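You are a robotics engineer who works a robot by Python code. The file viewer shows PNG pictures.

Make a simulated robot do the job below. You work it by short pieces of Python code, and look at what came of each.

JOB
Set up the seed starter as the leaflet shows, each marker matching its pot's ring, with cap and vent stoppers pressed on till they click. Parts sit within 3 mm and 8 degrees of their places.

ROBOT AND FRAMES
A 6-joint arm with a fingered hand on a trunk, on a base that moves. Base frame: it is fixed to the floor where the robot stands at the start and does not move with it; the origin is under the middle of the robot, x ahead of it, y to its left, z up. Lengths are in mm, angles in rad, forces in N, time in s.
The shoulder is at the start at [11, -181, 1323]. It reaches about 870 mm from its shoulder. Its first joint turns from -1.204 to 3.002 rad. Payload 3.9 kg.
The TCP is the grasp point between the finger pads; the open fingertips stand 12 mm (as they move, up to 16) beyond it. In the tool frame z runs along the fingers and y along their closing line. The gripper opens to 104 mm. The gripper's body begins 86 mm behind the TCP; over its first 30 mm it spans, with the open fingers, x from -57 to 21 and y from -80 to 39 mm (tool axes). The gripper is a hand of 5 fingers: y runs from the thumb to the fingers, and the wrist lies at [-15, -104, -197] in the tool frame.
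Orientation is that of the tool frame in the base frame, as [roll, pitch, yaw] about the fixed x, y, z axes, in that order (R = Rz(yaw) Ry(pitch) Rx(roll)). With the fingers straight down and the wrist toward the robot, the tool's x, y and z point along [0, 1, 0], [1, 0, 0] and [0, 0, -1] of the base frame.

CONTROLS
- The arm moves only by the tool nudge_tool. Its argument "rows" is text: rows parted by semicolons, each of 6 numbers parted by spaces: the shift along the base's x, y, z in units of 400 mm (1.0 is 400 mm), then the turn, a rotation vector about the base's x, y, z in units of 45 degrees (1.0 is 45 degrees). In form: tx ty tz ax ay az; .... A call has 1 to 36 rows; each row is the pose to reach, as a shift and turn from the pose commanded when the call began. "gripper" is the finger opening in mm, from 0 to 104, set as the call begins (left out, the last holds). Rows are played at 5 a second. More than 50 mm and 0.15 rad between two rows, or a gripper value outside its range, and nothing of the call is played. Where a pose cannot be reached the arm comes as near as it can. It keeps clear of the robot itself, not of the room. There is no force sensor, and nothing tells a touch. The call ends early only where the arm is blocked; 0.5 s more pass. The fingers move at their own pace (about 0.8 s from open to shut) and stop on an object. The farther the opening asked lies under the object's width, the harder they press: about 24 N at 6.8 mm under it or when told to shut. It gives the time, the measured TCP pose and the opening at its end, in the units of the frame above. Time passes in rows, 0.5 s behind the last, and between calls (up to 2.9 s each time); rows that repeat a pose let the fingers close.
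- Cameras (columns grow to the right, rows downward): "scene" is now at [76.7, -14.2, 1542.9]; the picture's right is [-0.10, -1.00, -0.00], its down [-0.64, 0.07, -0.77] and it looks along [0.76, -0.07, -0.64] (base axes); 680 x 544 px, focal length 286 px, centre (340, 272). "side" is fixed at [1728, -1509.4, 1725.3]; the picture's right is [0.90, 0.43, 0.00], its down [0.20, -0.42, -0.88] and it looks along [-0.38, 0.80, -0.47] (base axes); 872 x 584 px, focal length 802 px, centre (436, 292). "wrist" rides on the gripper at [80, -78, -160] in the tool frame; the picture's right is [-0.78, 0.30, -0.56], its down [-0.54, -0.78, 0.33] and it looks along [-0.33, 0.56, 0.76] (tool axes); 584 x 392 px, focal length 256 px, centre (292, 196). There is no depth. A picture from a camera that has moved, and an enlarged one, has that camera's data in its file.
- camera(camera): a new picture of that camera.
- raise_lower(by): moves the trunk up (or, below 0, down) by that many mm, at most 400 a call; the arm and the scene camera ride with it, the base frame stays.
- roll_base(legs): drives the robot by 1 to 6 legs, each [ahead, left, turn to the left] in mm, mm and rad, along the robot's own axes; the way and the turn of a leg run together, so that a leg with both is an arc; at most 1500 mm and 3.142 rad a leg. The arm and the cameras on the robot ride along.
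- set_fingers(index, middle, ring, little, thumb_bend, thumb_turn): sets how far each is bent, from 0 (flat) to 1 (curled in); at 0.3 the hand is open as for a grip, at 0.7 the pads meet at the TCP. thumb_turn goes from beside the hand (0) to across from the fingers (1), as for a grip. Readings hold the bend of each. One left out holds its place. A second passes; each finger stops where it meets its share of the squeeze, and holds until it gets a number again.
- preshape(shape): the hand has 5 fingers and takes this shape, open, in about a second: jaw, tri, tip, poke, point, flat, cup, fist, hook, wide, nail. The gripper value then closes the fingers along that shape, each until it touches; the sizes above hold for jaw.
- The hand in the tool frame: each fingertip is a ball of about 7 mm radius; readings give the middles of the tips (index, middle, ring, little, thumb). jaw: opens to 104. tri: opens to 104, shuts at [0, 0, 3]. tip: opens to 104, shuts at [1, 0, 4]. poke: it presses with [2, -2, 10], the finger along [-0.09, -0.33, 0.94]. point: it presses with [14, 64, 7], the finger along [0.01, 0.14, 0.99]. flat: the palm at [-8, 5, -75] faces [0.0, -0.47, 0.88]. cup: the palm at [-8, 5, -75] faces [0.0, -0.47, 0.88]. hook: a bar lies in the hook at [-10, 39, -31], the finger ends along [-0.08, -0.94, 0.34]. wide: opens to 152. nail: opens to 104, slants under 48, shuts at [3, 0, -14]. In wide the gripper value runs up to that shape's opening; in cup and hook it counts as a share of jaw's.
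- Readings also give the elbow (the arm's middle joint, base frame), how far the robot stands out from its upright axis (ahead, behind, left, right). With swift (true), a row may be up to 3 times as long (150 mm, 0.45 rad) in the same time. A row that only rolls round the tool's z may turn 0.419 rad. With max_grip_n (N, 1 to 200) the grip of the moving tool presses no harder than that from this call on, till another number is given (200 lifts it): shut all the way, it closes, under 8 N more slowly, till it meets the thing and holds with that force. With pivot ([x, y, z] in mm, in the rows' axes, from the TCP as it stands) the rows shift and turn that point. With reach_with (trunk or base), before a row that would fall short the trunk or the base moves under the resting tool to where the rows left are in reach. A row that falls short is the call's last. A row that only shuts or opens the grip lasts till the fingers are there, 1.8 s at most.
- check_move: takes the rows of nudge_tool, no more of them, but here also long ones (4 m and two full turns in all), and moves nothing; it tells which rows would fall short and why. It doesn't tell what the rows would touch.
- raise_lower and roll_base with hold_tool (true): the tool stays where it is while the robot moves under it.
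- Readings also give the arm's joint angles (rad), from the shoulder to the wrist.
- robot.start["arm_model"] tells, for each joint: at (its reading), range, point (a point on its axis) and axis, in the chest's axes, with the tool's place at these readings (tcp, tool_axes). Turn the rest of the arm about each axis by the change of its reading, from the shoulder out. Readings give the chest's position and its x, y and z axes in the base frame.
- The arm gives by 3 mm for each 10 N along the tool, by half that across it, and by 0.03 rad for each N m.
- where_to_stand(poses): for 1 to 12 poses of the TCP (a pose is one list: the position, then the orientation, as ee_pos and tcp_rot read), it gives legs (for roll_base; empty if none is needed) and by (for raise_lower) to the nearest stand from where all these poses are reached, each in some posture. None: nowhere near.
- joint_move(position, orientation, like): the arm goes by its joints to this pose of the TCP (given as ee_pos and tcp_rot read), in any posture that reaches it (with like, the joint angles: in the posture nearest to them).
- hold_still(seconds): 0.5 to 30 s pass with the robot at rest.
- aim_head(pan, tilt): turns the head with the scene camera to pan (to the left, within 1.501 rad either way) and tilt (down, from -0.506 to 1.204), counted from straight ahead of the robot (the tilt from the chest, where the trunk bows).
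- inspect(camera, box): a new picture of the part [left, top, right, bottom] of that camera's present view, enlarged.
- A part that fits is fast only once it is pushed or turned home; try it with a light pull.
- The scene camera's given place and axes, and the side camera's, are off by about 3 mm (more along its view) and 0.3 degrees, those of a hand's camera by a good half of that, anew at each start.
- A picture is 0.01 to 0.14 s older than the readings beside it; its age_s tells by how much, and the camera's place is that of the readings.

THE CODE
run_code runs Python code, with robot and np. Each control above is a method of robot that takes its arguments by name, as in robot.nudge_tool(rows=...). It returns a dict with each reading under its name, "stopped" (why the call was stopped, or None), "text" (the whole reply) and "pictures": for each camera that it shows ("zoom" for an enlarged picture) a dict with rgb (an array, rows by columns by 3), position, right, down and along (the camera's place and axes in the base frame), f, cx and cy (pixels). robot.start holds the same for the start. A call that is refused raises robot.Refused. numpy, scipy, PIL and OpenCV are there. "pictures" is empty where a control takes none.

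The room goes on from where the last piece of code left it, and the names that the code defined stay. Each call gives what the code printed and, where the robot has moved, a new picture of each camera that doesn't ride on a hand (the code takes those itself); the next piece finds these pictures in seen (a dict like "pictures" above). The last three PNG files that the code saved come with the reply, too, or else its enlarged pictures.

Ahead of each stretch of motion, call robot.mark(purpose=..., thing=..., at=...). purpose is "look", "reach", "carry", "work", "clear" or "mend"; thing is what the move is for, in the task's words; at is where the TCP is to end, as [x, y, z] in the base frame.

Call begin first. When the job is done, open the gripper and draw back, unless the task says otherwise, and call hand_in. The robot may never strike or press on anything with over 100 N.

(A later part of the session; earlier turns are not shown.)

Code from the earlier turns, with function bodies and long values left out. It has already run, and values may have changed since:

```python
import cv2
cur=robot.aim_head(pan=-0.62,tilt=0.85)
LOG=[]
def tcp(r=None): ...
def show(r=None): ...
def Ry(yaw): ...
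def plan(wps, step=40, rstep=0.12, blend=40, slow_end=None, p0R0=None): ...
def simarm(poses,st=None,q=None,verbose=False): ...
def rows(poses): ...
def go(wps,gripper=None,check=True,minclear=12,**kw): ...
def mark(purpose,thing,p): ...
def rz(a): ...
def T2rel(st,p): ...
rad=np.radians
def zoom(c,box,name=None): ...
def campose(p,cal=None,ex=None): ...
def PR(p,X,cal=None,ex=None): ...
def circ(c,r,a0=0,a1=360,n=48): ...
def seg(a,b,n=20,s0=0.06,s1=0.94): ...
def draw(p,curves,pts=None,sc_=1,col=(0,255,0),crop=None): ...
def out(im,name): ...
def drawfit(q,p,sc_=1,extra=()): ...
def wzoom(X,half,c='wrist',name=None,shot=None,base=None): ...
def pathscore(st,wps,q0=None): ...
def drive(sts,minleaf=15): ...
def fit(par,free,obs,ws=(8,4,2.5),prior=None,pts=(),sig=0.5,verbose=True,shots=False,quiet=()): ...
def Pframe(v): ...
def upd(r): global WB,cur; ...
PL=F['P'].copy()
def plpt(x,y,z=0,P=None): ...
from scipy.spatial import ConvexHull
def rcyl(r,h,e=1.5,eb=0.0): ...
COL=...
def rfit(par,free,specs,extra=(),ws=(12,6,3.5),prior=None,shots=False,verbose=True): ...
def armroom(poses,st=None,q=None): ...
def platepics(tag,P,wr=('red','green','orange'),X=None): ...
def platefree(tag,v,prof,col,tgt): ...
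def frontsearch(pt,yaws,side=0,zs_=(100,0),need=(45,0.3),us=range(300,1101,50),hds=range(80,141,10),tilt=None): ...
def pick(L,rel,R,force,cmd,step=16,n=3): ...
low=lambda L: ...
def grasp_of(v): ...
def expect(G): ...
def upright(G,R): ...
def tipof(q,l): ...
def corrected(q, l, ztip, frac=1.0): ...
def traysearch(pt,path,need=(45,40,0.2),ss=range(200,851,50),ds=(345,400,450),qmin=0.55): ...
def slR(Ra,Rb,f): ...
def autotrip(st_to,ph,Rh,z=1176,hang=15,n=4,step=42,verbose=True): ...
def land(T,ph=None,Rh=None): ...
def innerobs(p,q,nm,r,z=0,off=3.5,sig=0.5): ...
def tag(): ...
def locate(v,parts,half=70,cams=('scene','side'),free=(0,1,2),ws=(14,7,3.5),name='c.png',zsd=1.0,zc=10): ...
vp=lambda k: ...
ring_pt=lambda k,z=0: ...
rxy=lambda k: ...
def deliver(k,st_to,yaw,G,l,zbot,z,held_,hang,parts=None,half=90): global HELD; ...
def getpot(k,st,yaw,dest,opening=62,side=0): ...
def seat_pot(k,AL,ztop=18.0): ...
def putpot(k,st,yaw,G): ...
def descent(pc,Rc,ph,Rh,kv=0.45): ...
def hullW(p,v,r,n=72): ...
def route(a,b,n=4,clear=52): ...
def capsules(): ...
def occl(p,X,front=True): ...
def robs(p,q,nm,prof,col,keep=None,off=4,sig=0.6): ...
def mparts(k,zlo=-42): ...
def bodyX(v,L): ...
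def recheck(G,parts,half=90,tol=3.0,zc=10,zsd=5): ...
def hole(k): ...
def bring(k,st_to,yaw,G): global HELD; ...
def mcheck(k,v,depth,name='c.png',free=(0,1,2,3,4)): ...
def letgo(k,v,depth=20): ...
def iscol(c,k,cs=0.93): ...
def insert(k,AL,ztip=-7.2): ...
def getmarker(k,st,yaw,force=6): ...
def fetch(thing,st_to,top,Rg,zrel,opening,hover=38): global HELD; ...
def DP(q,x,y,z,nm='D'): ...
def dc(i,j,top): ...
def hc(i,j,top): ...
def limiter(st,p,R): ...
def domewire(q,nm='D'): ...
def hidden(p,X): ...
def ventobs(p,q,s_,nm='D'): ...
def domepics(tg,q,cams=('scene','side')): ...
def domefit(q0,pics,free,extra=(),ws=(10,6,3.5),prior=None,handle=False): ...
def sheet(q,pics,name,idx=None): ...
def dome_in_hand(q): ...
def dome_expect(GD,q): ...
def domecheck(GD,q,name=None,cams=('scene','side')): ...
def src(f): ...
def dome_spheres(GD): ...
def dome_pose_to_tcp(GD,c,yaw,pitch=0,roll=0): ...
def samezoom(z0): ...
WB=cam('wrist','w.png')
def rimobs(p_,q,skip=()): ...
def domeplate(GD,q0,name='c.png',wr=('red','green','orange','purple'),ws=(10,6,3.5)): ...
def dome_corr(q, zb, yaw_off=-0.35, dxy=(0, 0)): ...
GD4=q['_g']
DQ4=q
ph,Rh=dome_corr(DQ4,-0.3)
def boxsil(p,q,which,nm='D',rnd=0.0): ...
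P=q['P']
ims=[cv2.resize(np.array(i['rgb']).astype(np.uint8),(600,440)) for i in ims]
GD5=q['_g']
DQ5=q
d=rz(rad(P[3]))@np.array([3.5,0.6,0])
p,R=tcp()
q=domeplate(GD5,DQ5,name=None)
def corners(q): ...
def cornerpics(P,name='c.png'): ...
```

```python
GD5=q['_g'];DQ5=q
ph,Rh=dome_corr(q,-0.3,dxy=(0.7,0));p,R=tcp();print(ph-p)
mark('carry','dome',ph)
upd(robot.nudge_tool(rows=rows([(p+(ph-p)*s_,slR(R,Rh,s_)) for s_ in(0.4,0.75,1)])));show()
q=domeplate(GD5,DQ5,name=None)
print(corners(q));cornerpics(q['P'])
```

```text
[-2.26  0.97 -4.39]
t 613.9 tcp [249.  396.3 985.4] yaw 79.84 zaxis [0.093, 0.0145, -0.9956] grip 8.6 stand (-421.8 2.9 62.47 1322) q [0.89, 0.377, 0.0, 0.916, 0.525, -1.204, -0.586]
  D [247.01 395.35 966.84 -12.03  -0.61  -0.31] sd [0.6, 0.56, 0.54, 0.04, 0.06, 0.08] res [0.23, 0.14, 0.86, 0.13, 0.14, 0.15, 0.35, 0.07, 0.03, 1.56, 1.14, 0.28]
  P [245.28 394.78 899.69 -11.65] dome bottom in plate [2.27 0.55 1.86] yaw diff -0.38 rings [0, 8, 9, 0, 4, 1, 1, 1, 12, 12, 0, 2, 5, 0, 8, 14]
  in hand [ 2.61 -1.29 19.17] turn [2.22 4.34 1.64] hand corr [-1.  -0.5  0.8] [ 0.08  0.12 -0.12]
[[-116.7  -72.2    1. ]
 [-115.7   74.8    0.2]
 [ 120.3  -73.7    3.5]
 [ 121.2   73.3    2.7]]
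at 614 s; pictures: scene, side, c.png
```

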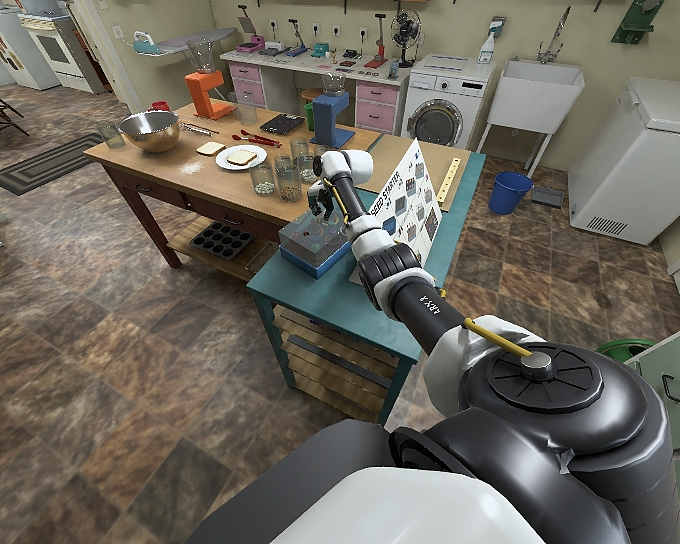

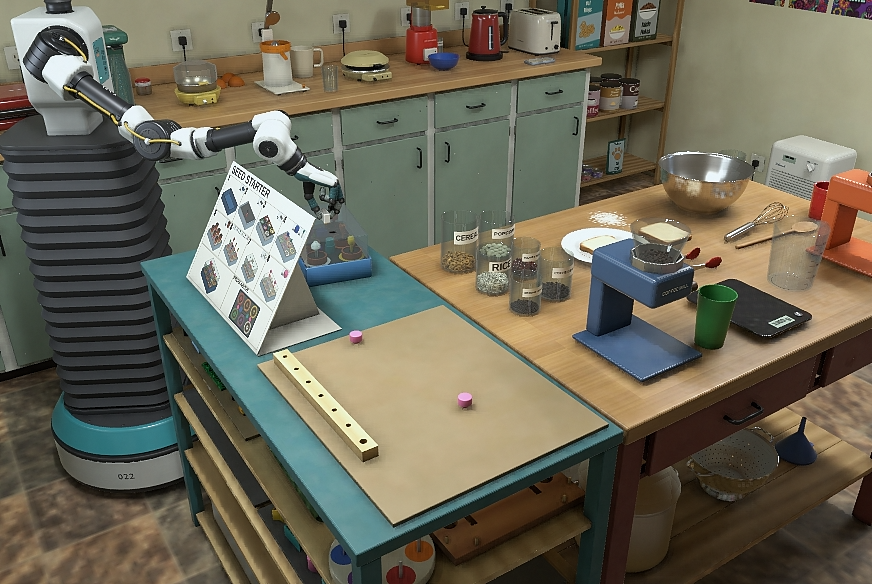

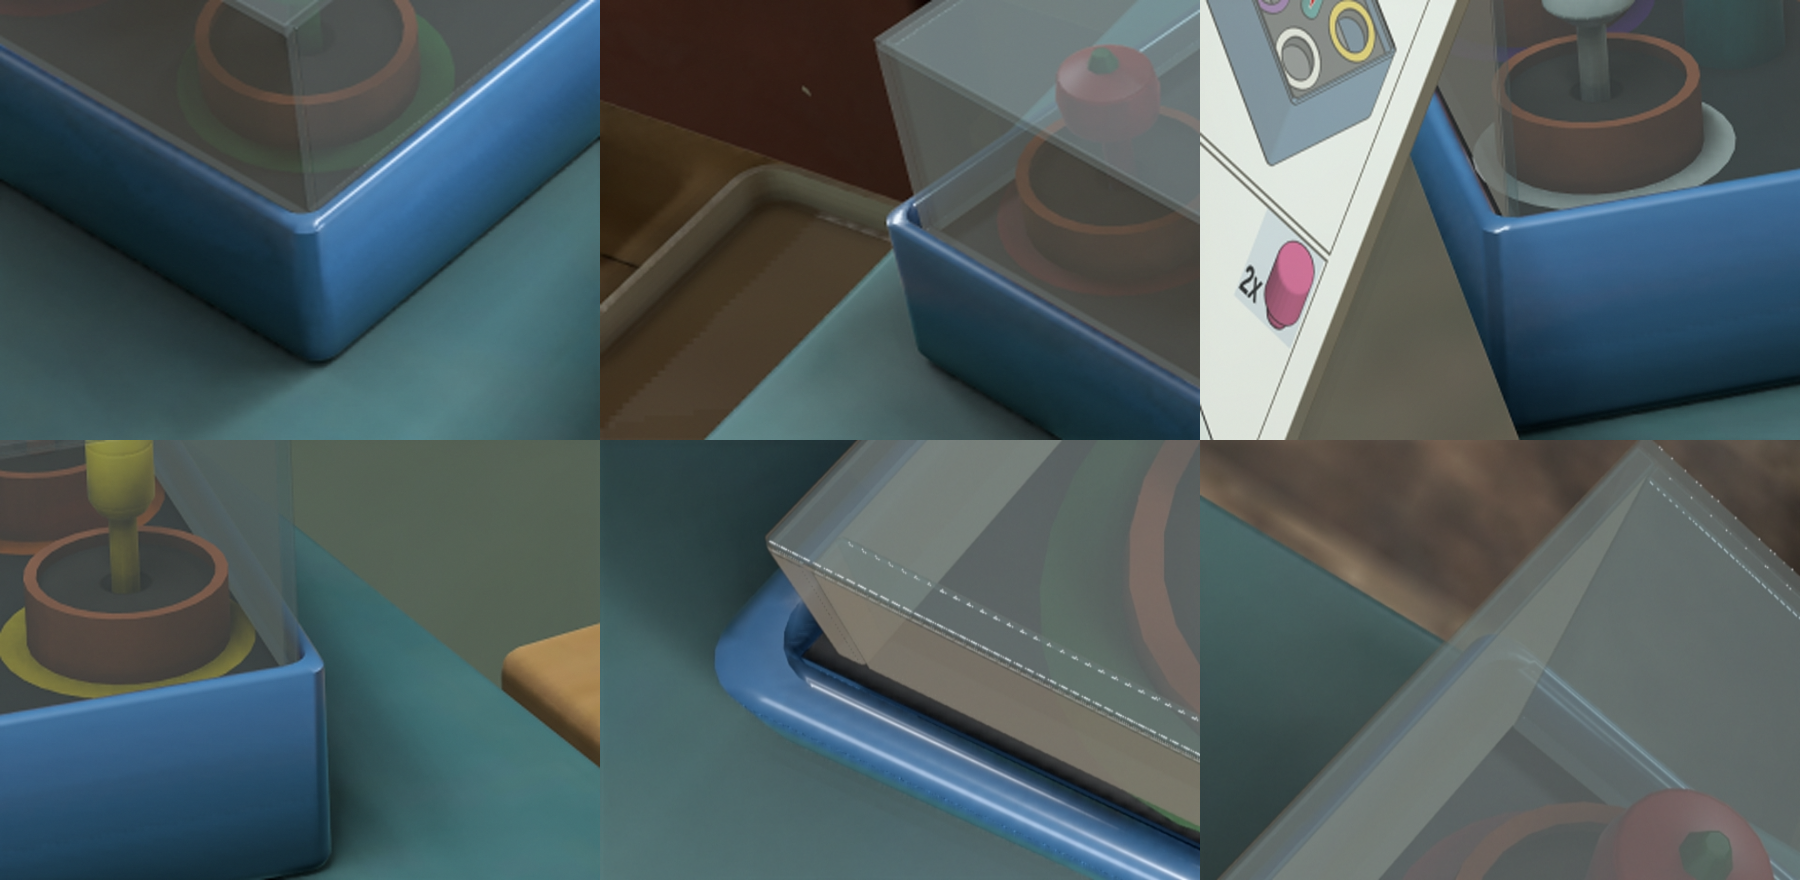

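```python
GD5=q['_g'];DQ5=q
ph,Rh=dome_corr(q,0.2,dxy=(0.4,0));p,R=tcp();print(ph-p)
Rh=slR(R,Rh,0.5);ph=p+rz(rad(q['P'][3]))@np.array([-1.5,-0.6,-1.6])
upd(robot.nudge_tool(rows=rows([(p+(ph-p)*[1,1,0.3],Rh),(ph,Rh)])));show()
q=domeplate(GD5,DQ5,name=None)
print(corners(q));cornerpics(q['P'])
```

```text
[-1.16 -0.79 -1.67]
t 614.7 tcp [245.9 395.3 984.6] yaw 79.77 zaxis [0.0935, 0.0158, -0.9955] grip 8.6 stand (-421.8 2.9 62.47 1322) q [0.876, 0.377, 0.0, 0.934, 0.527, -1.208, -0.579]
  D [244.59 394.74 965.67 -12.08   0.01  -0.14] sd [0.6, 0.57, 0.55, 0.04, 0.06, 0.09] res [0.16, 0.16, 0.86, 0.12, 0.3, 0.11, 0.12, 0.08, 0.03, 1.58, 0.16]
  P [244.8  394.8  899.91 -11.67] dome bottom in plate [-0.2  -0.26  0.46] yaw diff -0.41 rings [0, 8, 7, 0, 3, 0, 2, 5, 11, 12, 0, 3, 4, 0, 7, 12]
  in hand [ 2.77 -1.25 19.15] turn [2.11 4.99 1.71] hand corr [-0.1 -0.1  0.4] [ 0.06  0.1  -0.05]
[[-119.2  -72.9    0.7]
 [-118.2   74.1    0.3]
 [ 117.8  -74.6    0.6]
 [ 118.8   72.4    0.3]]
at 615 s; pictures: scene, side, c.png
```

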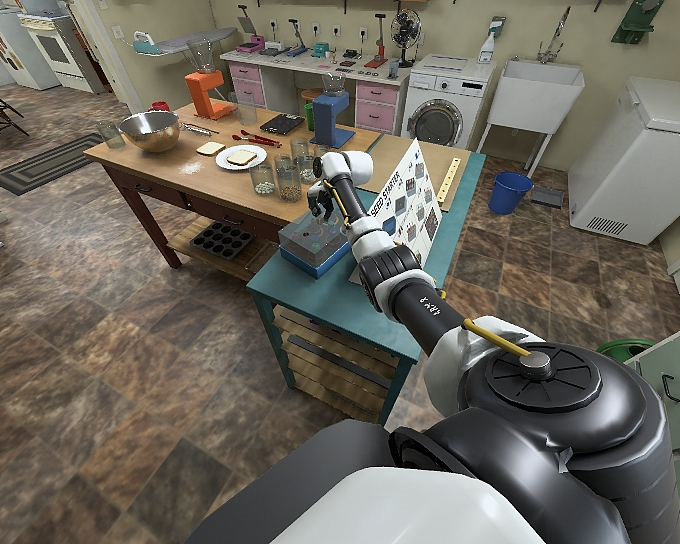

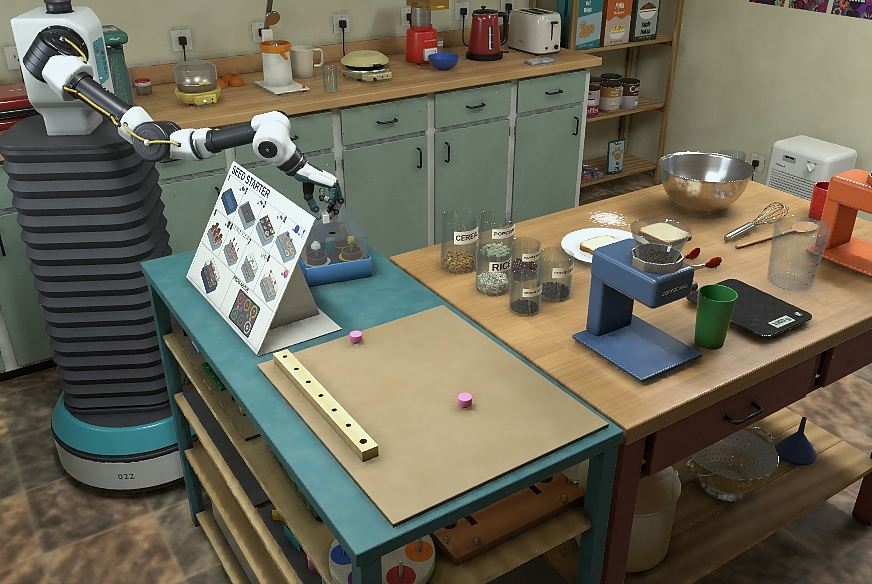

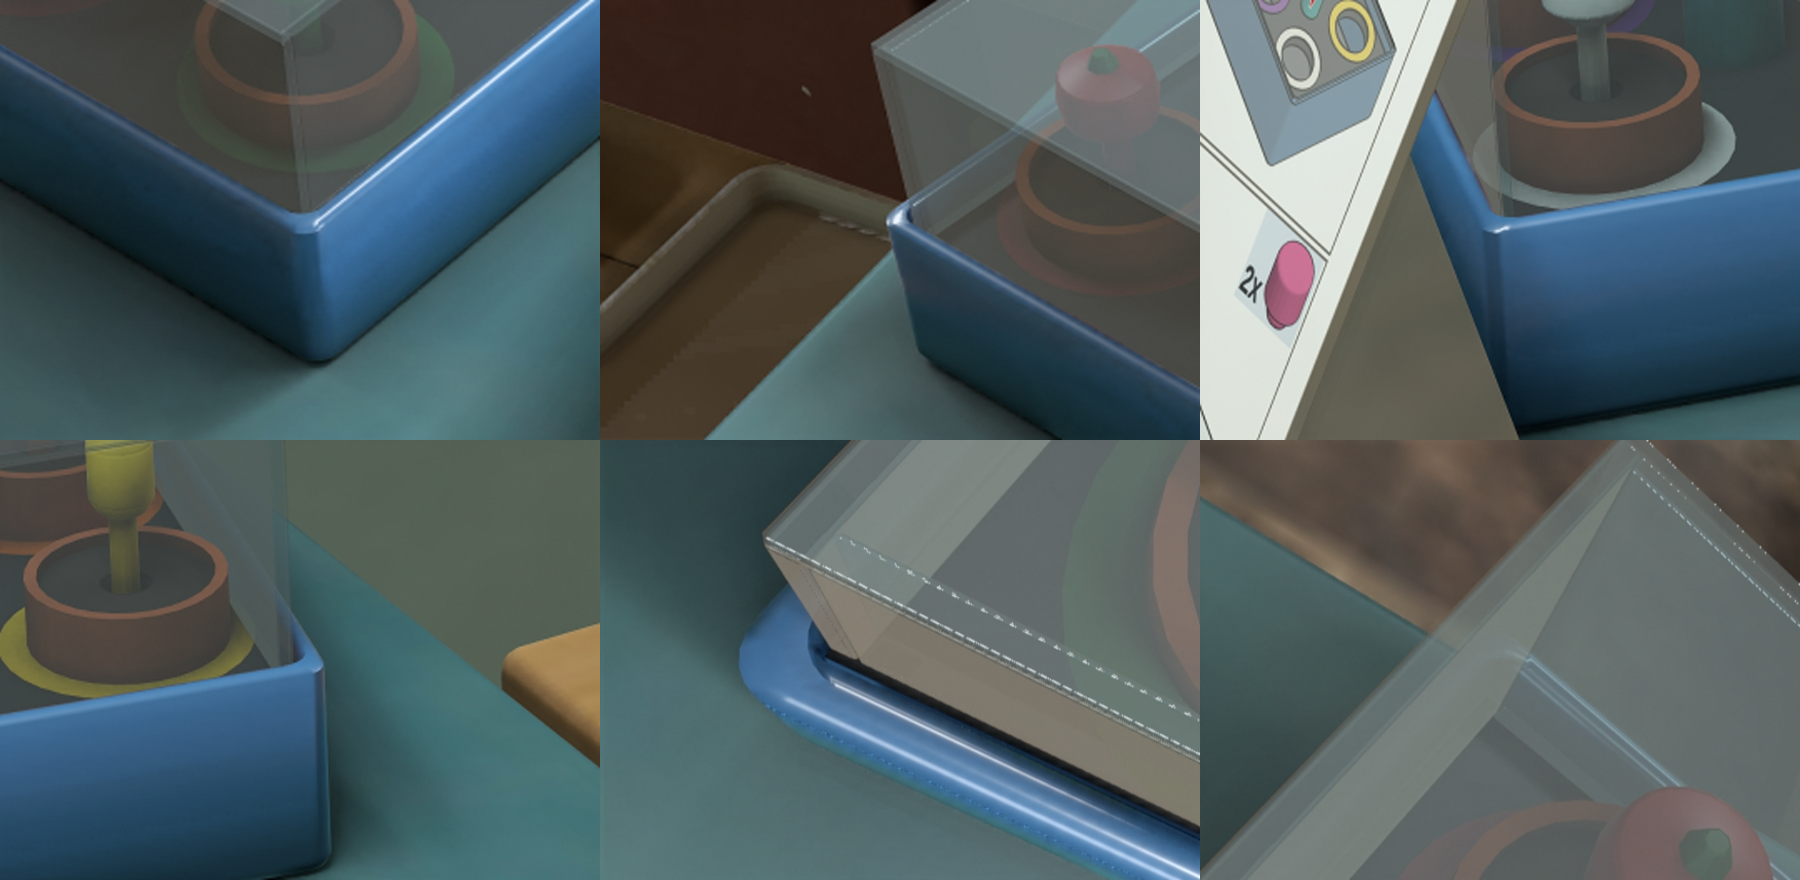

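```python
DSEAT={k:v for k,v in q.items() if not k.startswith(('_','ex_'))}
zs=[wzoom([655,275,878],22,'side'),wzoom([955,335,878],22,'side')]
out(np.hstack([np.array(z['rgb']).astype(np.uint8) for z in zs]),'c.png')
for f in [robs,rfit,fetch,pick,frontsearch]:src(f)
print(COL['pink'])
```

```text
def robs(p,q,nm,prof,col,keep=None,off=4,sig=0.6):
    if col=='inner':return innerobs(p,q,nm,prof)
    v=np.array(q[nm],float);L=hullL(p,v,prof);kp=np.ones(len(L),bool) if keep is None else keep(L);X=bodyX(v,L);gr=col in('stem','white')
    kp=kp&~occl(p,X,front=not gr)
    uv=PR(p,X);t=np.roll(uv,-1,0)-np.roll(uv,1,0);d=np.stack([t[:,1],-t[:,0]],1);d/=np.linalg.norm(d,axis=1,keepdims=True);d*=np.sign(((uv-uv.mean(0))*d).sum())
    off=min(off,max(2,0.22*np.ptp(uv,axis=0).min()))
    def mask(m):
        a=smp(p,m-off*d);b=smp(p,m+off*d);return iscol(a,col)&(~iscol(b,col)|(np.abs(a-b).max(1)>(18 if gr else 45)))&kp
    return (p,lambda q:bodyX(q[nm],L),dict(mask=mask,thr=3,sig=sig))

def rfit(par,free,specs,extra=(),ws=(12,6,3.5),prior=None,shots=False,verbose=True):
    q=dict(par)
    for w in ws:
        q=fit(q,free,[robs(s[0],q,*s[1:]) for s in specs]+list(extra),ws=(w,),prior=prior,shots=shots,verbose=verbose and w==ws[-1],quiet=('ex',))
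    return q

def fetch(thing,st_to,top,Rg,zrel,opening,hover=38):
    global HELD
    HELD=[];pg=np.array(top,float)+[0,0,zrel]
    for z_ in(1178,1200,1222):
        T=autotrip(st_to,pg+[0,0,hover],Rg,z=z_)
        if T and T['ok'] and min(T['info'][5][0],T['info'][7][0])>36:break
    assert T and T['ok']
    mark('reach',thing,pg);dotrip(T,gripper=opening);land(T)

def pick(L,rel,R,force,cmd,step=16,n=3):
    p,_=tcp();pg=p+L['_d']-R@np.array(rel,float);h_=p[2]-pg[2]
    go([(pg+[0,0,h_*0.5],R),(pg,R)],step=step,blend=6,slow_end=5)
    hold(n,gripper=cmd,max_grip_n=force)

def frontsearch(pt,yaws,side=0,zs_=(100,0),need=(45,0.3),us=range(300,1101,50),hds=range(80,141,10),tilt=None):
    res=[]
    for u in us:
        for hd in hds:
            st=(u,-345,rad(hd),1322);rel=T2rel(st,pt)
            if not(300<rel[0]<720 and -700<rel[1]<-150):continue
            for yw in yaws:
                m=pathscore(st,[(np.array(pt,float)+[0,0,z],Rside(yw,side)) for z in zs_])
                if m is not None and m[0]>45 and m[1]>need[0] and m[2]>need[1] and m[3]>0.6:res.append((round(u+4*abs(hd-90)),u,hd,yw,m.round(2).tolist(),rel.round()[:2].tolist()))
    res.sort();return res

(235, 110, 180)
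at 615 s; pictures: c.png
```

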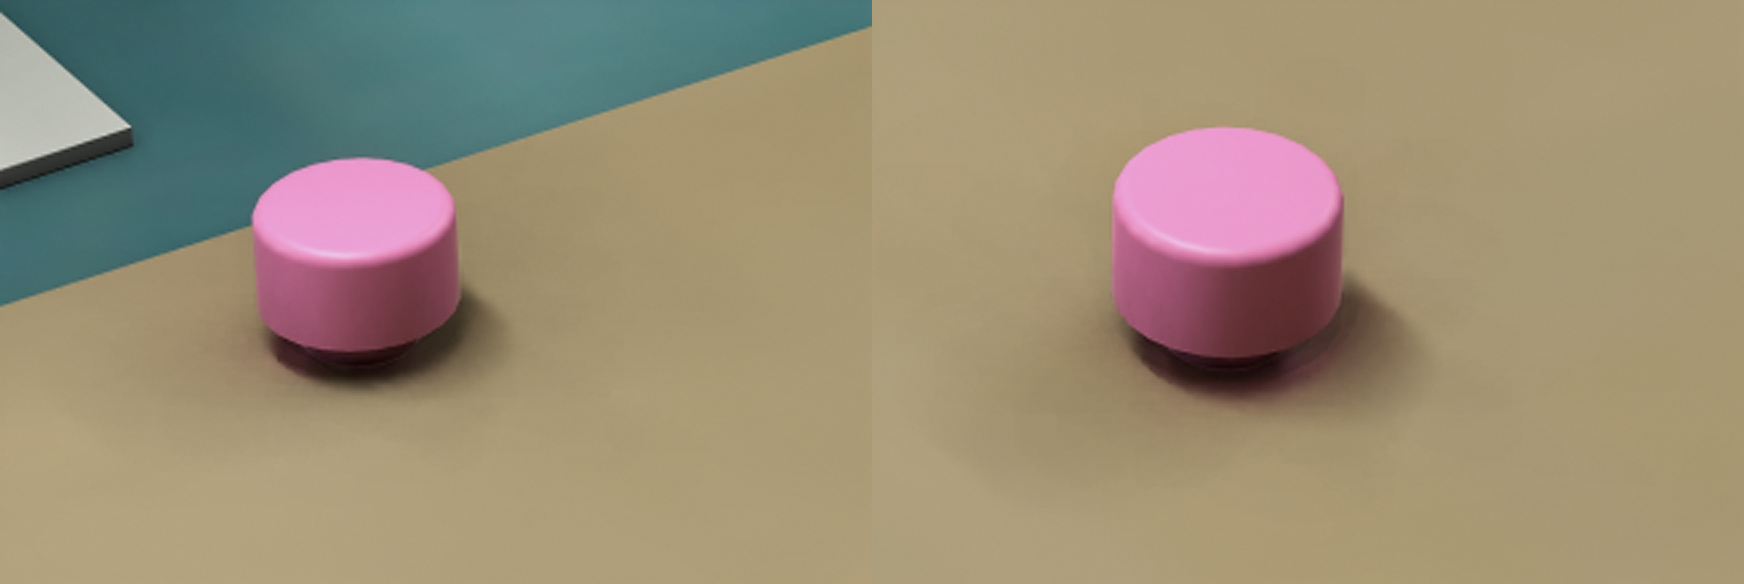

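```python
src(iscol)
STP=rcyl(12,13,1.5)
SV=[]
ims=[]
for z,g0 in zip(zs,([655,275,888],[955,335,888])):
    # start: ray through the top face's centre
    uv=[(355,210),(1228-872,195)][len(SV)];o_,Rc=campose(z);dv=Rc@np.array([(uv[0]-z['cx'])/z['f'],(uv[1]-z['cy'])/z['f'],1]);X=o_+dv*(888-o_[2])/dv[2]
    q=rfit(dict(o=np.r_[X,0,0,0,0]),[('o',[0,1,5,6])],[(z,'o',STP,'pink')],ws=(25,12,6),verbose=False)
    print(q['o'].round(2),q['_res']);SV.append(q['o'].copy())
    v=q['o'];im=drawfit(q,z,extra=[circ([v[0],v[1],868.3],r_,180,360+180) for r_ in (8,)]);ims.append(im[100:450,200:550])
out(cv2.resize(np.hstack(ims),None,fx=2,fy=2),'c.png')
```

```text
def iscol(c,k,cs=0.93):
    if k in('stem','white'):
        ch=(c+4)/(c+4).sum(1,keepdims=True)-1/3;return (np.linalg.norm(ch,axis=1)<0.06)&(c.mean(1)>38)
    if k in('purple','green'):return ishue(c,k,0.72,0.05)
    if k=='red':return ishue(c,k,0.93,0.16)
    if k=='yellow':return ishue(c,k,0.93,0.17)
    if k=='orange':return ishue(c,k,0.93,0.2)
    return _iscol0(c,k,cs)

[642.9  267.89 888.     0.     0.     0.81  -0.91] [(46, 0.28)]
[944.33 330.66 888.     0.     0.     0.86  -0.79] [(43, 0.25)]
at 615 s; pictures: c.png
```

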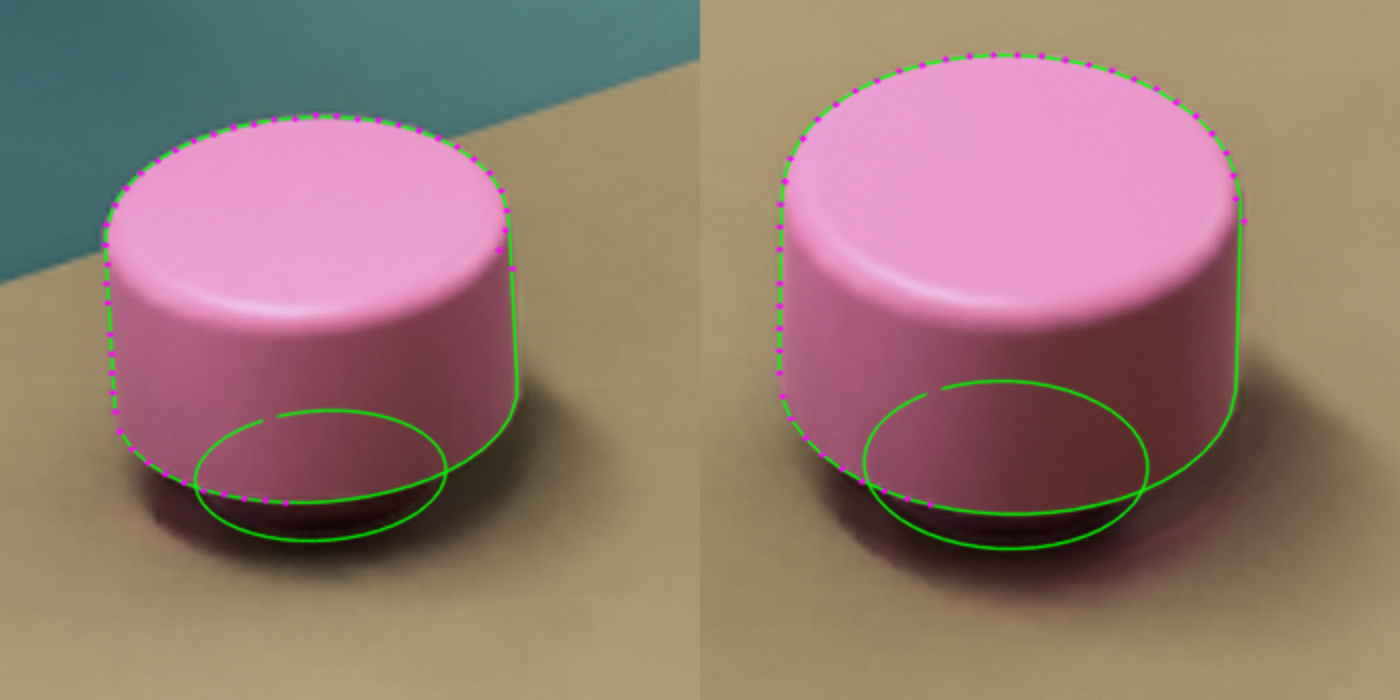

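```python
STP=rcyl(12.9,14,1.5)
SA=np.array([642.6,268.0,888.3]);SB=np.array([944.0,330.8,888.3])
HELD=[]
for S_ in (SA,SB):
    r_=frontsearch(S_,(80,90,100,110,120,130),us=range(-50,801,50),hds=range(70,131,10))
    print(S_);[print('  ',x) for x in r_[:8]]
```

```text
[642.6 268.  888.3]
[944.  330.8 888.3]
   (580, 500, 110, 80, [247.29, 129.96, 0.83, 0.86], [483.0, -648.0])
   (580, 500, 110, 90, [264.82, 135.32, 0.76, 0.79], [483.0, -648.0])
   (580, 500, 110, 100, [278.86, 141.43, 0.6, 0.64], [483.0, -648.0])
   (590, 550, 100, 80, [247.62, 96.42, 0.73, 0.77], [597.0, -505.0])
   (590, 550, 100, 90, [264.77, 106.22, 0.68, 0.72], [597.0, -505.0])
   (630, 550, 110, 80, [247.28, 117.28, 0.83, 1.03], [500.0, -601.0])
   (630, 550, 110, 90, [264.62, 123.26, 0.86, 1.0], [500.0, -601.0])
   (630, 550, 110, 100, [278.86, 129.34, 0.87, 0.93], [500.0, -601.0])
at 615 s; pictures: none, as the robot has not moved
```

```python
for sx in (-75,75):
    pt=plpt(sx,0,65.3)
    for yw in (20,40,60,78):
        r_=traysearch(pt,[(1080,Ry(yw)),(978,Ry(yw))],need=(45,45,0.3),ss=range(50,701,50),ds=(345,400))
        print(sx,yw,r_[:3])
```

```text
-75 20 [(190, -145, -313, 115, [71.2, 116.01, 0.34, 0.7], [521.0, -594.0]), (220, -189, -289, 105, [86.6, 113.25, 0.43, 0.57], [581.0, -530.0]), (270, -229, -258, 105, [86.44, 102.95, 0.35, 0.83], [542.0, -560.0])]
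-75 40 [(170, -145, -313, 105, [62.04, 101.85, 0.54, 0.68], [616.0, -494.0]), (190, -145, -313, 115, [45.6, 109.9, 0.4, 0.98], [521.0, -594.0]), (220, -189, -289, 105, [63.94, 97.2, 0.48, 0.87], [581.0, -530.0])]
-75 60 [(200, -189, -289, 95, [45.74, 94.74, 0.64, 0.73], [665.0, -421.0]), (250, -229, -258, 95, [47.12, 87.72, 0.59, 0.93], [631.0, -458.0]), (270, -229, -258, 85, [55.73, 100.33, 0.52, 0.58], [701.0, -341.0])]
-75 78 [(452, -340, -211, 85, [48.82, 126.21, 0.53, 0.56], [664.0, -456.0]), (460, -316, -138, 65, [48.45, 83.99, 0.41, 0.74], [703.0, -211.0]), (510, -333, -91, 65, [48.35, 58.0, 0.48, 1.04], [668.0, -246.0])]
75 20 [(762, -400, 58, 55, [46.54, 98.87, 0.6, 0.65], [676.0, -405.0]), (832, -400, 108, 45, [57.77, 91.0, 0.48, 0.63], [701.0, -316.0]), (882, -400, 158, 45, [58.77, 68.21, 0.55, 0.93], [665.0, -352.0])]
75 40 []
75 60 []
75 78 []
at 615 s; pictures: none, as the robot has not moved
```

```python
res=[]
for u in range(100,801,50):
    for hd in range(80,141,10):
        st=(u,-345,rad(hd),1322);rel=T2rel(st,SA)
        if not(300<rel[0]<720 and -700<rel[1]<-150):continue
        for yw in (90,100,110,120,130,140):
            m=pathscore(st,[(SA+[d_,0,z],Ry(yw)) for d_,z in ((30,280),(30,160),(10,80),(0,40),(0,-2))])
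            if m is not None and m[0]>30 and m[1]>45 and m[2]>0.25 and m[3]>0.55:res.append((round(u+4*abs(hd-90)),u,hd,yw,m.round(2).tolist(),rel.round()[:2].tolist()))
res.sort();[print(x) for x in res[:14]]
for sx in(-75,75):
  pt=plpt(sx,0,65.3)
  for st in [(-422,3,62),(-400,58,55),(-355,112,55),(-350,50,60),(-345,-20,65),(-400,108,55)]:
    print(sx,st,[(yw,(lambda m:m if m is None else m.round(2).tolist())(pathscore((st[0],st[1],rad(st[2]),1322),[([pt[0],pt[1],z],Ry(yw)) for z in (1080,976)]))) for yw in (0,20,40,60,78)])
```

```text
(280, 200, 110, 130, [35.84, 147.89, 0.37, 0.74], [425.0, -626.0])
(330, 250, 110, 130, [35.84, 141.49, 0.5, 1.05], [442.0, -579.0])
(330, 250, 110, 140, [51.12, 142.43, 0.31, 0.88], [442.0, -579.0])
(380, 300, 110, 130, [35.85, 134.65, 0.55, 1.24], [459.0, -532.0])
(380, 300, 110, 140, [48.8, 135.42, 0.38, 1.11], [459.0, -532.0])
(430, 350, 110, 130, [35.85, 124.46, 0.52, 1.36], [476.0, -485.0])
(430, 350, 110, 140, [49.1, 126.31, 0.4, 1.26], [476.0, -485.0])
(480, 400, 110, 130, [35.84, 107.66, 0.43, 1.44], [493.0, -438.0])
(480, 400, 110, 140, [50.36, 111.25, 0.36, 1.36], [493.0, -438.0])
(530, 450, 110, 130, [35.84, 88.75, 0.31, 1.48], [510.0, -391.0])
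(530, 450, 110, 140, [51.68, 94.0, 0.28, 1.42], [510.0, -391.0])
(620, 500, 120, 140, [54.13, 116.91, 0.63, 1.6], [460.0, -430.0])
(670, 550, 120, 130, [35.85, 86.36, 0.44, 1.65], [485.0, -387.0])
(670, 550, 120, 140, [54.12, 93.32, 0.45, 1.6], [485.0, -387.0])
-75 (-422, 3, 62) [(0, [132.31, 58.49, 0.41, 0.84]), (20, [111.57, 44.79, 0.47, 1.04]), (40, [77.65, 45.46, 0.5, 1.15]), (60, [53.92, 57.6, 0.5, 1.17]), (78, [45.97, 75.25, 0.47, 1.1])]
-75 (-400, 58, 55) [(0, [132.31, 19.29, 0.3, 1.09]), (20, [110.64, 5.29, 0.35, 1.25]), (40, [76.88, 7.76, 0.41, 1.35]), (60, [53.39, 24.75, 0.39, 1.37]), (78, [45.85, 45.49, 0.36, 1.31])]
-75 (-355, 112, 55) [(0, [132.31, -39.23, 0.21, 1.46]), (20, [110.17, -45.91, 0.25, 1.59]), (40, [76.81, -30.29, 0.25, 1.68]), (60, [53.95, -1.0, 0.24, 1.71]), (78, [46.99, 26.46, 0.23, 1.68])]
-75 (-350, 50, 60) [(0, [132.31, -11.97, 0.23, 1.29]), (20, [110.96, -24.09, 0.29, 1.44]), (40, [77.5, -17.64, 0.31, 1.55]), (60, [54.51, 4.48, 0.3, 1.59]), (78, [47.34, 29.31, 0.29, 1.56])]
-75 (-345, -20, 65) [(0, [132.3, 26.71, 0.29, 1.04]), (20, [111.95, 8.38, 0.36, 1.22]), (40, [78.31, 6.52, 0.39, 1.35]), (60, [55.08, 20.38, 0.39, 1.4]), (78, [47.12, 40.71, 0.38, 1.38])]
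-75 (-400, 108, 55) [(0, [132.31, -7.98, 0.26, 1.32]), (20, [110.35, -11.71, 0.3, 1.46]), (40, [76.89, 2.42, 0.32, 1.54]), (60, [53.73, 27.49, 0.32, 1.56]), (78, [46.27, 49.02, 0.31, 1.51])]
75 (-422, 3, 62) [(0, None), (20, None), (40, None), (60, None), (78, None)]
75 (-400, 58, 55) [(0, [72.87, 117.45, 0.32, 0.35]), (20, [46.27, 98.86, 0.6, 0.64]), (40, [23.45, 103.31, 0.66, 0.71]), (60, [22.7, 124.17, 0.52, 0.55]), (78, None)]
75 (-355, 112, 55) [(0, [49.12, 51.03, 0.39, 1.09]), (20, [32.21, 52.45, 0.44, 1.22]), (40, [1.77, 64.8, 0.47, 1.27]), (60, [-23.05, 82.76, 0.48, 1.23]), (78, [-12.19, 100.54, 0.44, 1.1])]
75 (-350, 50, 60) [(0, [47.44, 67.17, 0.44, 0.91]), (20, [25.61, 63.04, 0.49, 1.08]), (40, [-5.31, 71.53, 0.52, 1.15]), (60, [-21.75, 87.94, 0.53, 1.12]), (78, [-3.52, 106.91, 0.5, 0.99])]
75 (-345, -20, 65) [(0, [43.86, 99.0, 0.54, 0.58]), (20, [18.97, 83.88, 0.58, 0.83]), (40, [-6.95, 86.42, 0.61, 0.93]), (60, [-10.38, 100.84, 0.61, 0.91]), (78, [11.89, 121.06, 0.59, 0.73])]
75 (-400, 108, 55) [(0, [70.92, 82.13, 0.53, 0.8]), (20, [44.03, 78.91, 0.57, 0.96]), (40, [15.68, 88.62, 0.59, 1.0]), (60, [2.58, 107.49, 0.58, 0.91]), (78, [15.52, 131.06, 0.54, 0.63])]
at 615 s; pictures: none, as the robot has not moved
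```

```python
HELD=[]
RgA=Ry(136);stA=(260,-345,rad(110));pgA=SA+[0,0,-0.5]
for z_ in(1178,1200,1222):
    T=autotrip(stA,pgA+[0,0,38],RgA,z=z_)
    if T and T['ok'] and min(T['info'][5][0],T['info'][7][0])>36:break
assert T['ok']
p,R=tcp()
mark('clear','dome',p+[0,0,80])
P_=[(p,R),(p,R)]+plan(T['wps'],step=T['step'],rstep=0.135)
print(simarm(P_),[x[0].round() for x in P_])
upd(robot.nudge_tool(rows=rows(P_),gripper=46));show()
```

```text
trip (0.25, 0.75, 0.45, 8, 11, [40.89, 112.47, 0.31], [51.0, 39.0, 180.0, 249.0], [52.64, 147.29, 0.31], 833) True
(array([ 32.1 , 110.49,   0.31]), array([ 1.12,  0.55,  0.  ,  1.07,  0.7 , -1.7 , -0.58])) [array([246., 395., 985.]), array([246., 395., 985.]), array([ 246.,  395., 1001.]), array([ 246.,  393., 1035.]), array([ 248.,  385., 1075.]), array([ 250.,  368., 1112.]), array([ 253.,  349., 1145.]), array([ 255.,  340., 1162.]), array([ 256.,  332., 1174.]), array([ 257.,  330., 1178.])]
t 618.5 tcp [ 256.6  330.  1178.2] yaw 86.40 zaxis [0.0175, 0.007, -0.9998] grip 46.7 stand (-421.8 2.9 62.47 1322) q [1.112, 0.559, 0.0, 1.122, 0.723, -1.723, -0.555]
at 619 s; pictures: scene, side
```

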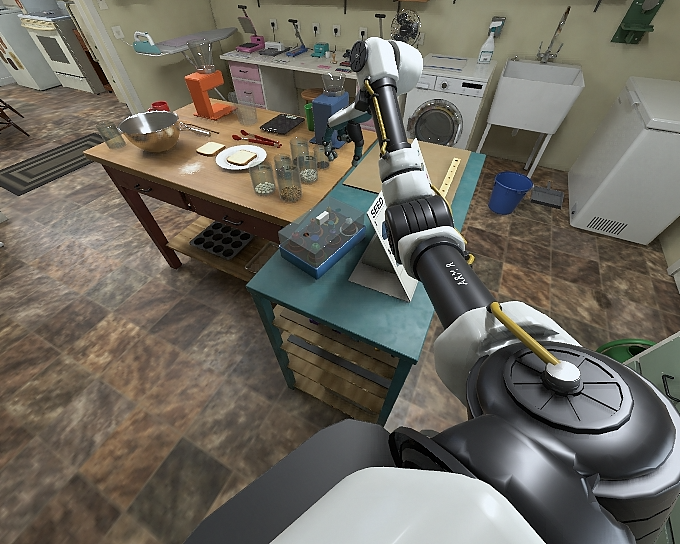

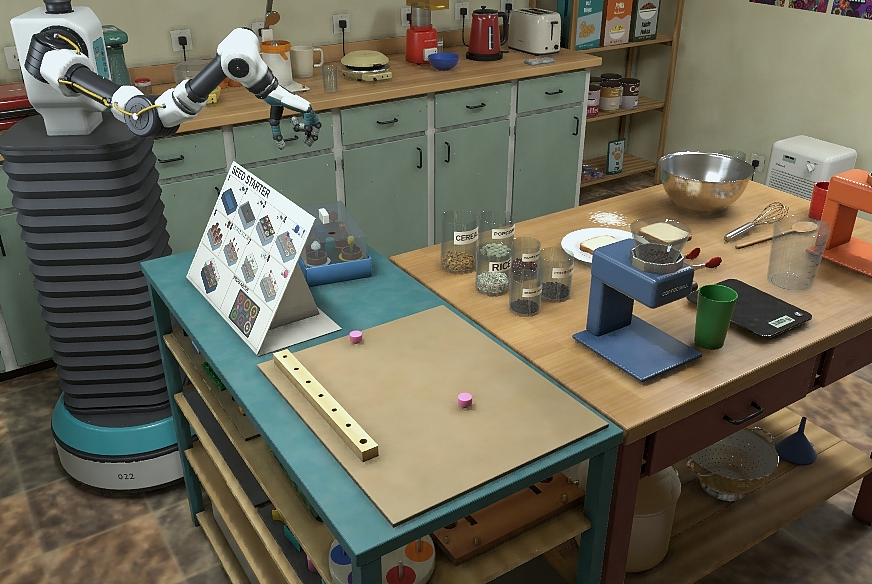

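```python
def vent2(p,q,s_,kp=None,w=0.7):
    key='vm' if s_<0 else 'vp'
    def fn(q):
        c,R=Pframe(q['D']);return c+circ([s_*75+q[key][0],q[key][1],0],q['vr'][0],0,360,32)@R.T
    k=~hidden(p,fn(q))
    if kp is not None:k=k&kp(p,fn(q))
    return [(p,fn,dict(mask=lambda m,k=k:k,thr=3,ws=w))] if k.sum()>5 else []
q=dict(DSEAT);q['vm']=np.zeros(2);q['vp']=np.zeros(2);tg=tag()
pics=[wzoom(DP(q,0,0,-20),150,'wrist',shot='w'+tg,base=WB),wzoom(DP(q,0,0,-25),60,'scene',shot='scene'+tg),wzoom(DP(q,0,0,-25),75,'side',shot='side'+tg)]
pv=[wzoom(DP(q,s_*75,0,0),49,'wrist',shot='w'+tg,base=WB) for s_ in(-1,1)]
pp,o=platepics(tg,PL,('red','green','orange','purple','yellow','white'),plpt(0,0,25))
pr={'D':(q['D'].copy(),[3,3,2,1,1,1]),'P':(PL,[3,3,1.5,1,.1,.1])}
for w_ in(9,5,3):
    ob=sum([boxsil(p_,q,'dd') for p_ in pics],[]);n1=len(ob)
    ob+=vent2(pv[0],q,-1)+vent2(pv[1],q,1)
    q=fit({k:v for k,v in q.items() if not k.startswith('_')},['D',('P',[0,1,2,3]),'vm','vp'],ob+o,ws=(w_,),shots=True,verbose=False,prior=pr)
print(q['D'].round(2),q['P'].round(2),q['vm'],q['vp'],q['_res'][:len(ob)],[r_[0] for r_ in q['_res'][len(ob):]]);print(corners(q))
sheet(q,pics+pv,'c.png')
```

```text
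[244.47 394.04 963.31 -12.19  -0.49  -0.05] [245.58 394.55 900.55 -11.66   0.     0.  ] [0.07 0.73] [0.93 0.79] [(15, 0.27), (21, 0.19), (20, 0.15), (28, 0.27), (27, 0.83), (17, 3.02), (28, 0.55), (14, 0.08), (20, 0.31), (19, 0.19), (27, 0.19), (21, 0.51), (28, 0.61), (27, 0.56)] [6, 8, 12, 0, 20, 15, 4, 2, 0, 11, 11, 11, 1, 3, 3, 0, 6, 11]
[[-119.6  -73.2   -3.5]
 [-118.2   73.8   -3.6]
 [ 117.4  -75.4   -1.5]
 [ 118.7   71.6   -1.6]]
at 619 s; pictures: c.png
```

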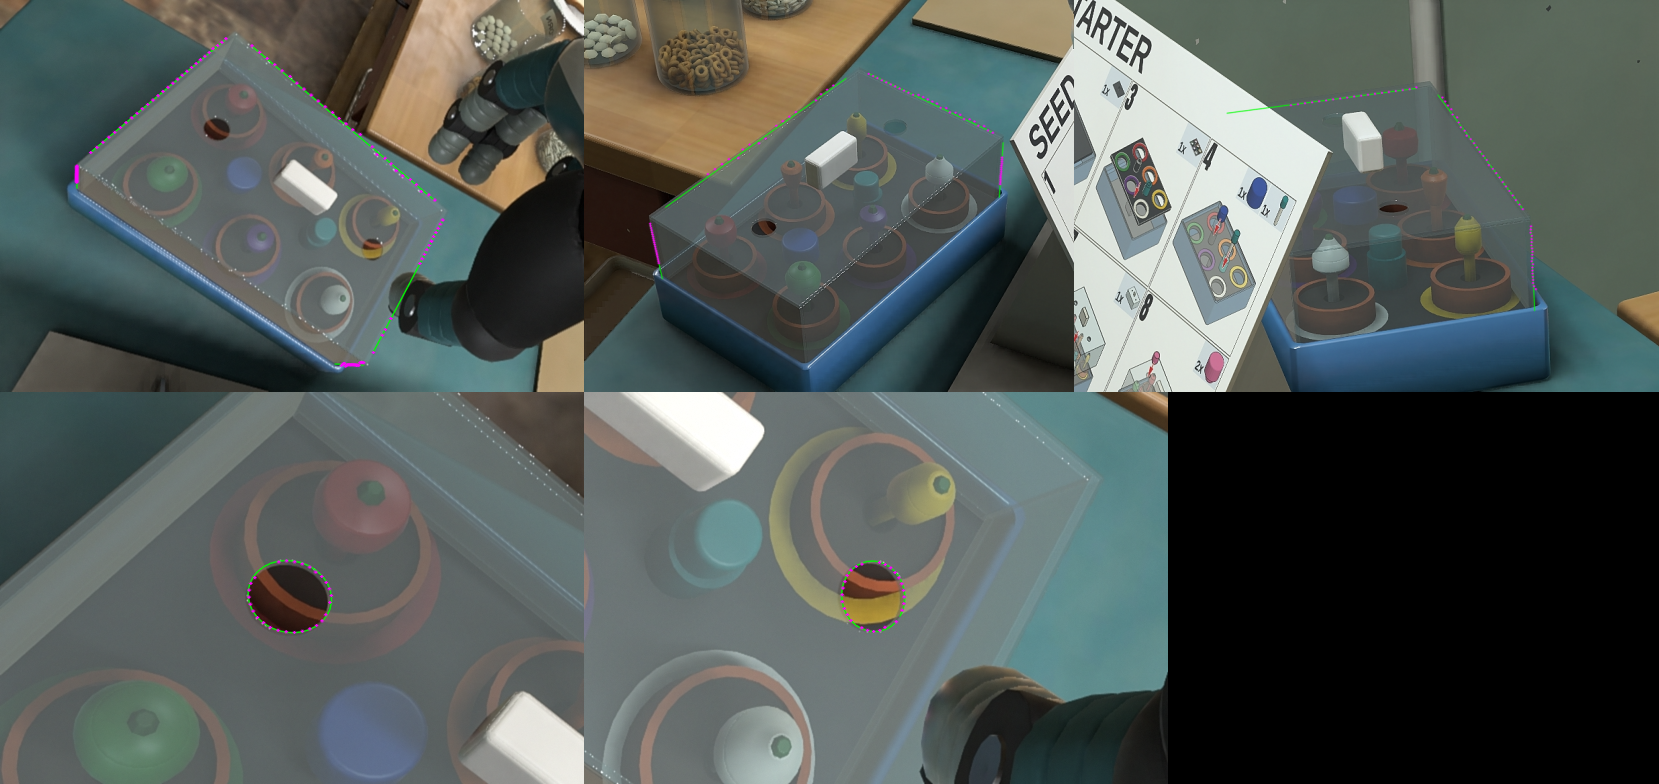

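```python
q0=dict(DSEAT);q0['D']=np.r_[DSEAT['D'][:2]+[0.6,0],965.8,-12.08,0,0]
ims=[]
for c_,X,h_ in (('side',DP(q0,118,73,0),16),('side',DP(q0,-118,73,0),16),('side',DP(q0,0,0,12),16),('scene',DP(q0,-118,73,0),12),('scene',DP(q0,118,73,0),12),('scene',DP(q0,0,0,12),12)):
    z=wzoom(X,h_,c_,shot=c_+tg);z['ex']=q['ex_'+c_+tg];ims.append(cv2.resize(draw(z,domewire(q0)),(600,440)))
out(np.vstack([np.hstack(ims[:3]),np.hstack(ims[3:])]),'c.png')
```

```text
at 619 s; pictures: c.png
```

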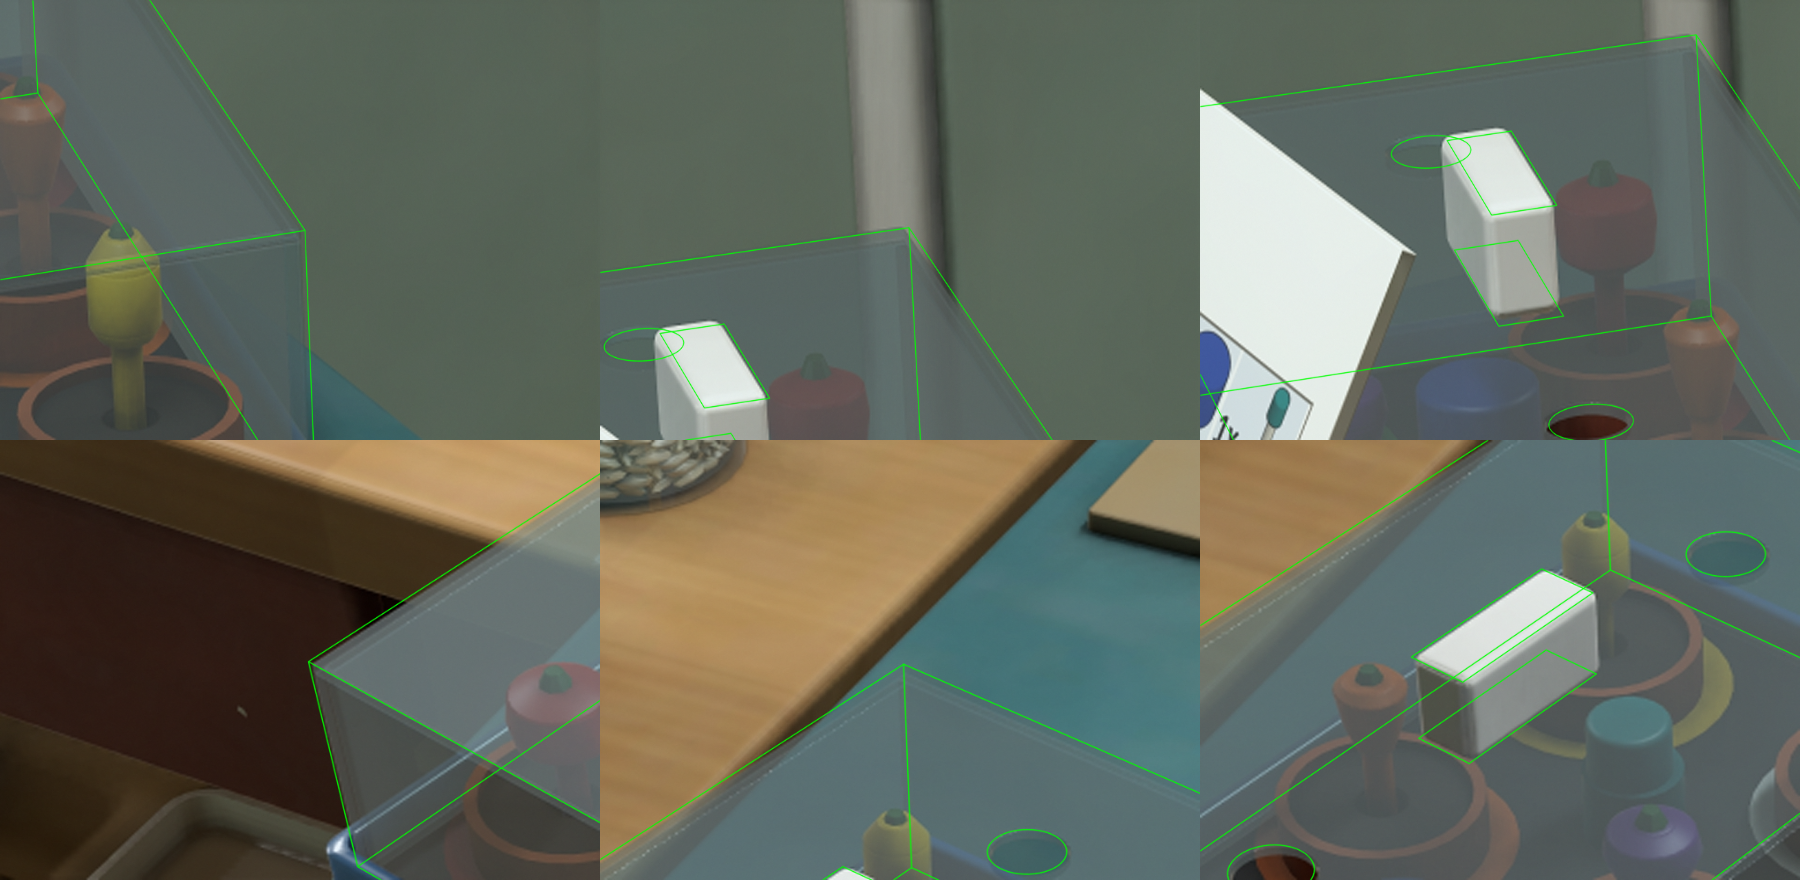

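```python
DSEAT['D']=np.array([245.0,394.3,965.4,-12.1,0,0]);DSEAT['vm']=np.zeros(2);DSEAT['vp']=np.zeros(2)
mark('reach','vent stopper',pgA)
drive(T['sts'])
w=descent(*tcp(),T['ph'],T['Rh'],T['kv']);P_=plan(w,step=42,rstep=0.135,slow_end=9);print(simarm(P_),armroom(P_[-3:]));print(simarm([(pgA+[0,0,z],RgA) for z in(30,15,0)]))
```

```text
t 626.5 tcp [ 487.4  375.2 1178.4] yaw 133.64 zaxis [0.0053, 0.0184, -0.9998] grip 46.7 stand (268.1 -346.7 109.34 1322) q [1.114, 0.559, 0.0, 1.121, 0.723, -1.723, -0.557]
clear [ 51.  47. 180. 249.] None
(array([ 52.58, 144.3 ,   0.32]), array([ 0.36,  0.91,  0.  ,  1.15,  1.32, -1.21, -0.87])) 100.79952441249816
(array([ 45.35, 138.3 ,   0.8 ]), array([ 0.4 ,  0.85,  0.  ,  1.02,  1.29, -1.18, -0.97]))
at 626 s; pictures: scene, side
```

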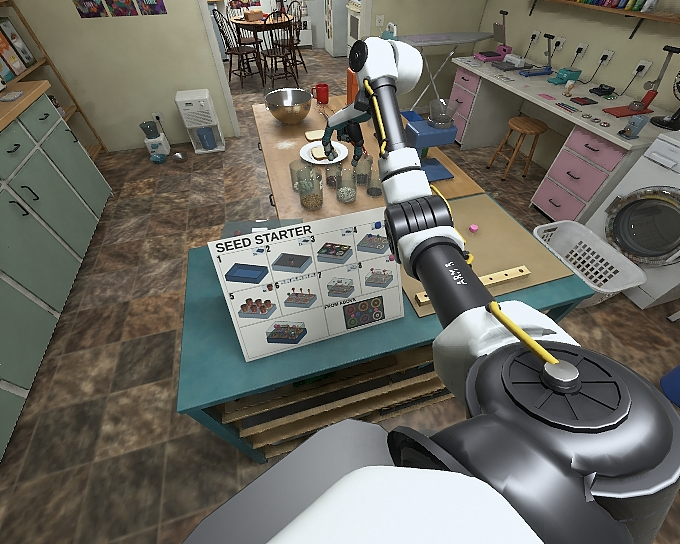

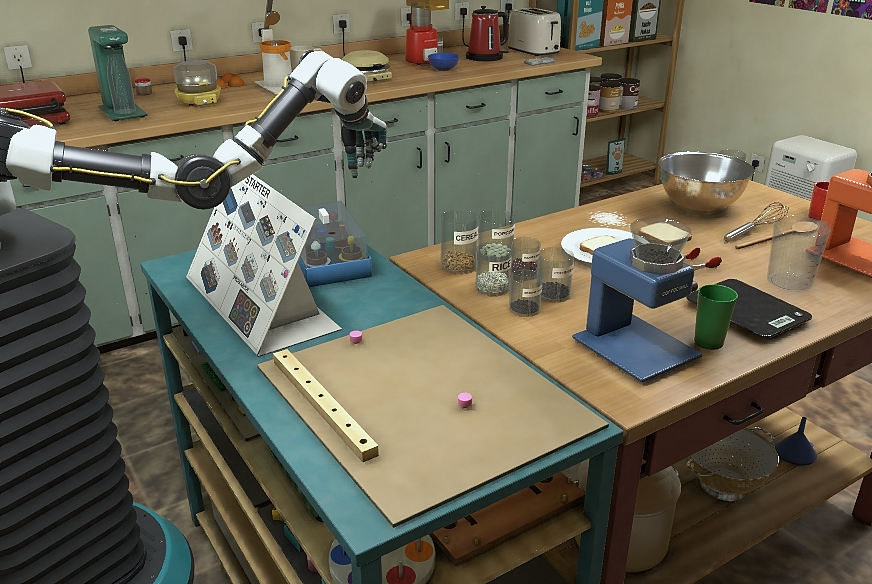

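```python
z=zoom('scene',[240,250,410,365]);out(cv2.resize(np.array(z['rgb']).astype(np.uint8),None,fx=2,fy=2,interpolation=cv2.INTER_CUBIC),'l.png')
land(T)
L=locate(np.r_[SA,0,0,0,0],[(STP,'pink')],half=60,zc=7)
```

```text
t 629.9 tcp [641.4 266.5 925. ] yaw 136.05 zaxis [-0.0025, 0.0023, -1.0] grip 46.7 stand (268.1 -346.7 109.34 1323) q [0.295, 0.958, 0.0, 1.208, 1.37, -1.18, -0.836]
  part [641.25 268.57 887.17   0.     0.  ] hand corr [-0.   0.6  1. ] in tool [-0.97  0.98 38.77] [(46, 0.14), (34, 0.13), (55, 0.15)]
at 630 s; pictures: scene, side, l.png, c.png
```

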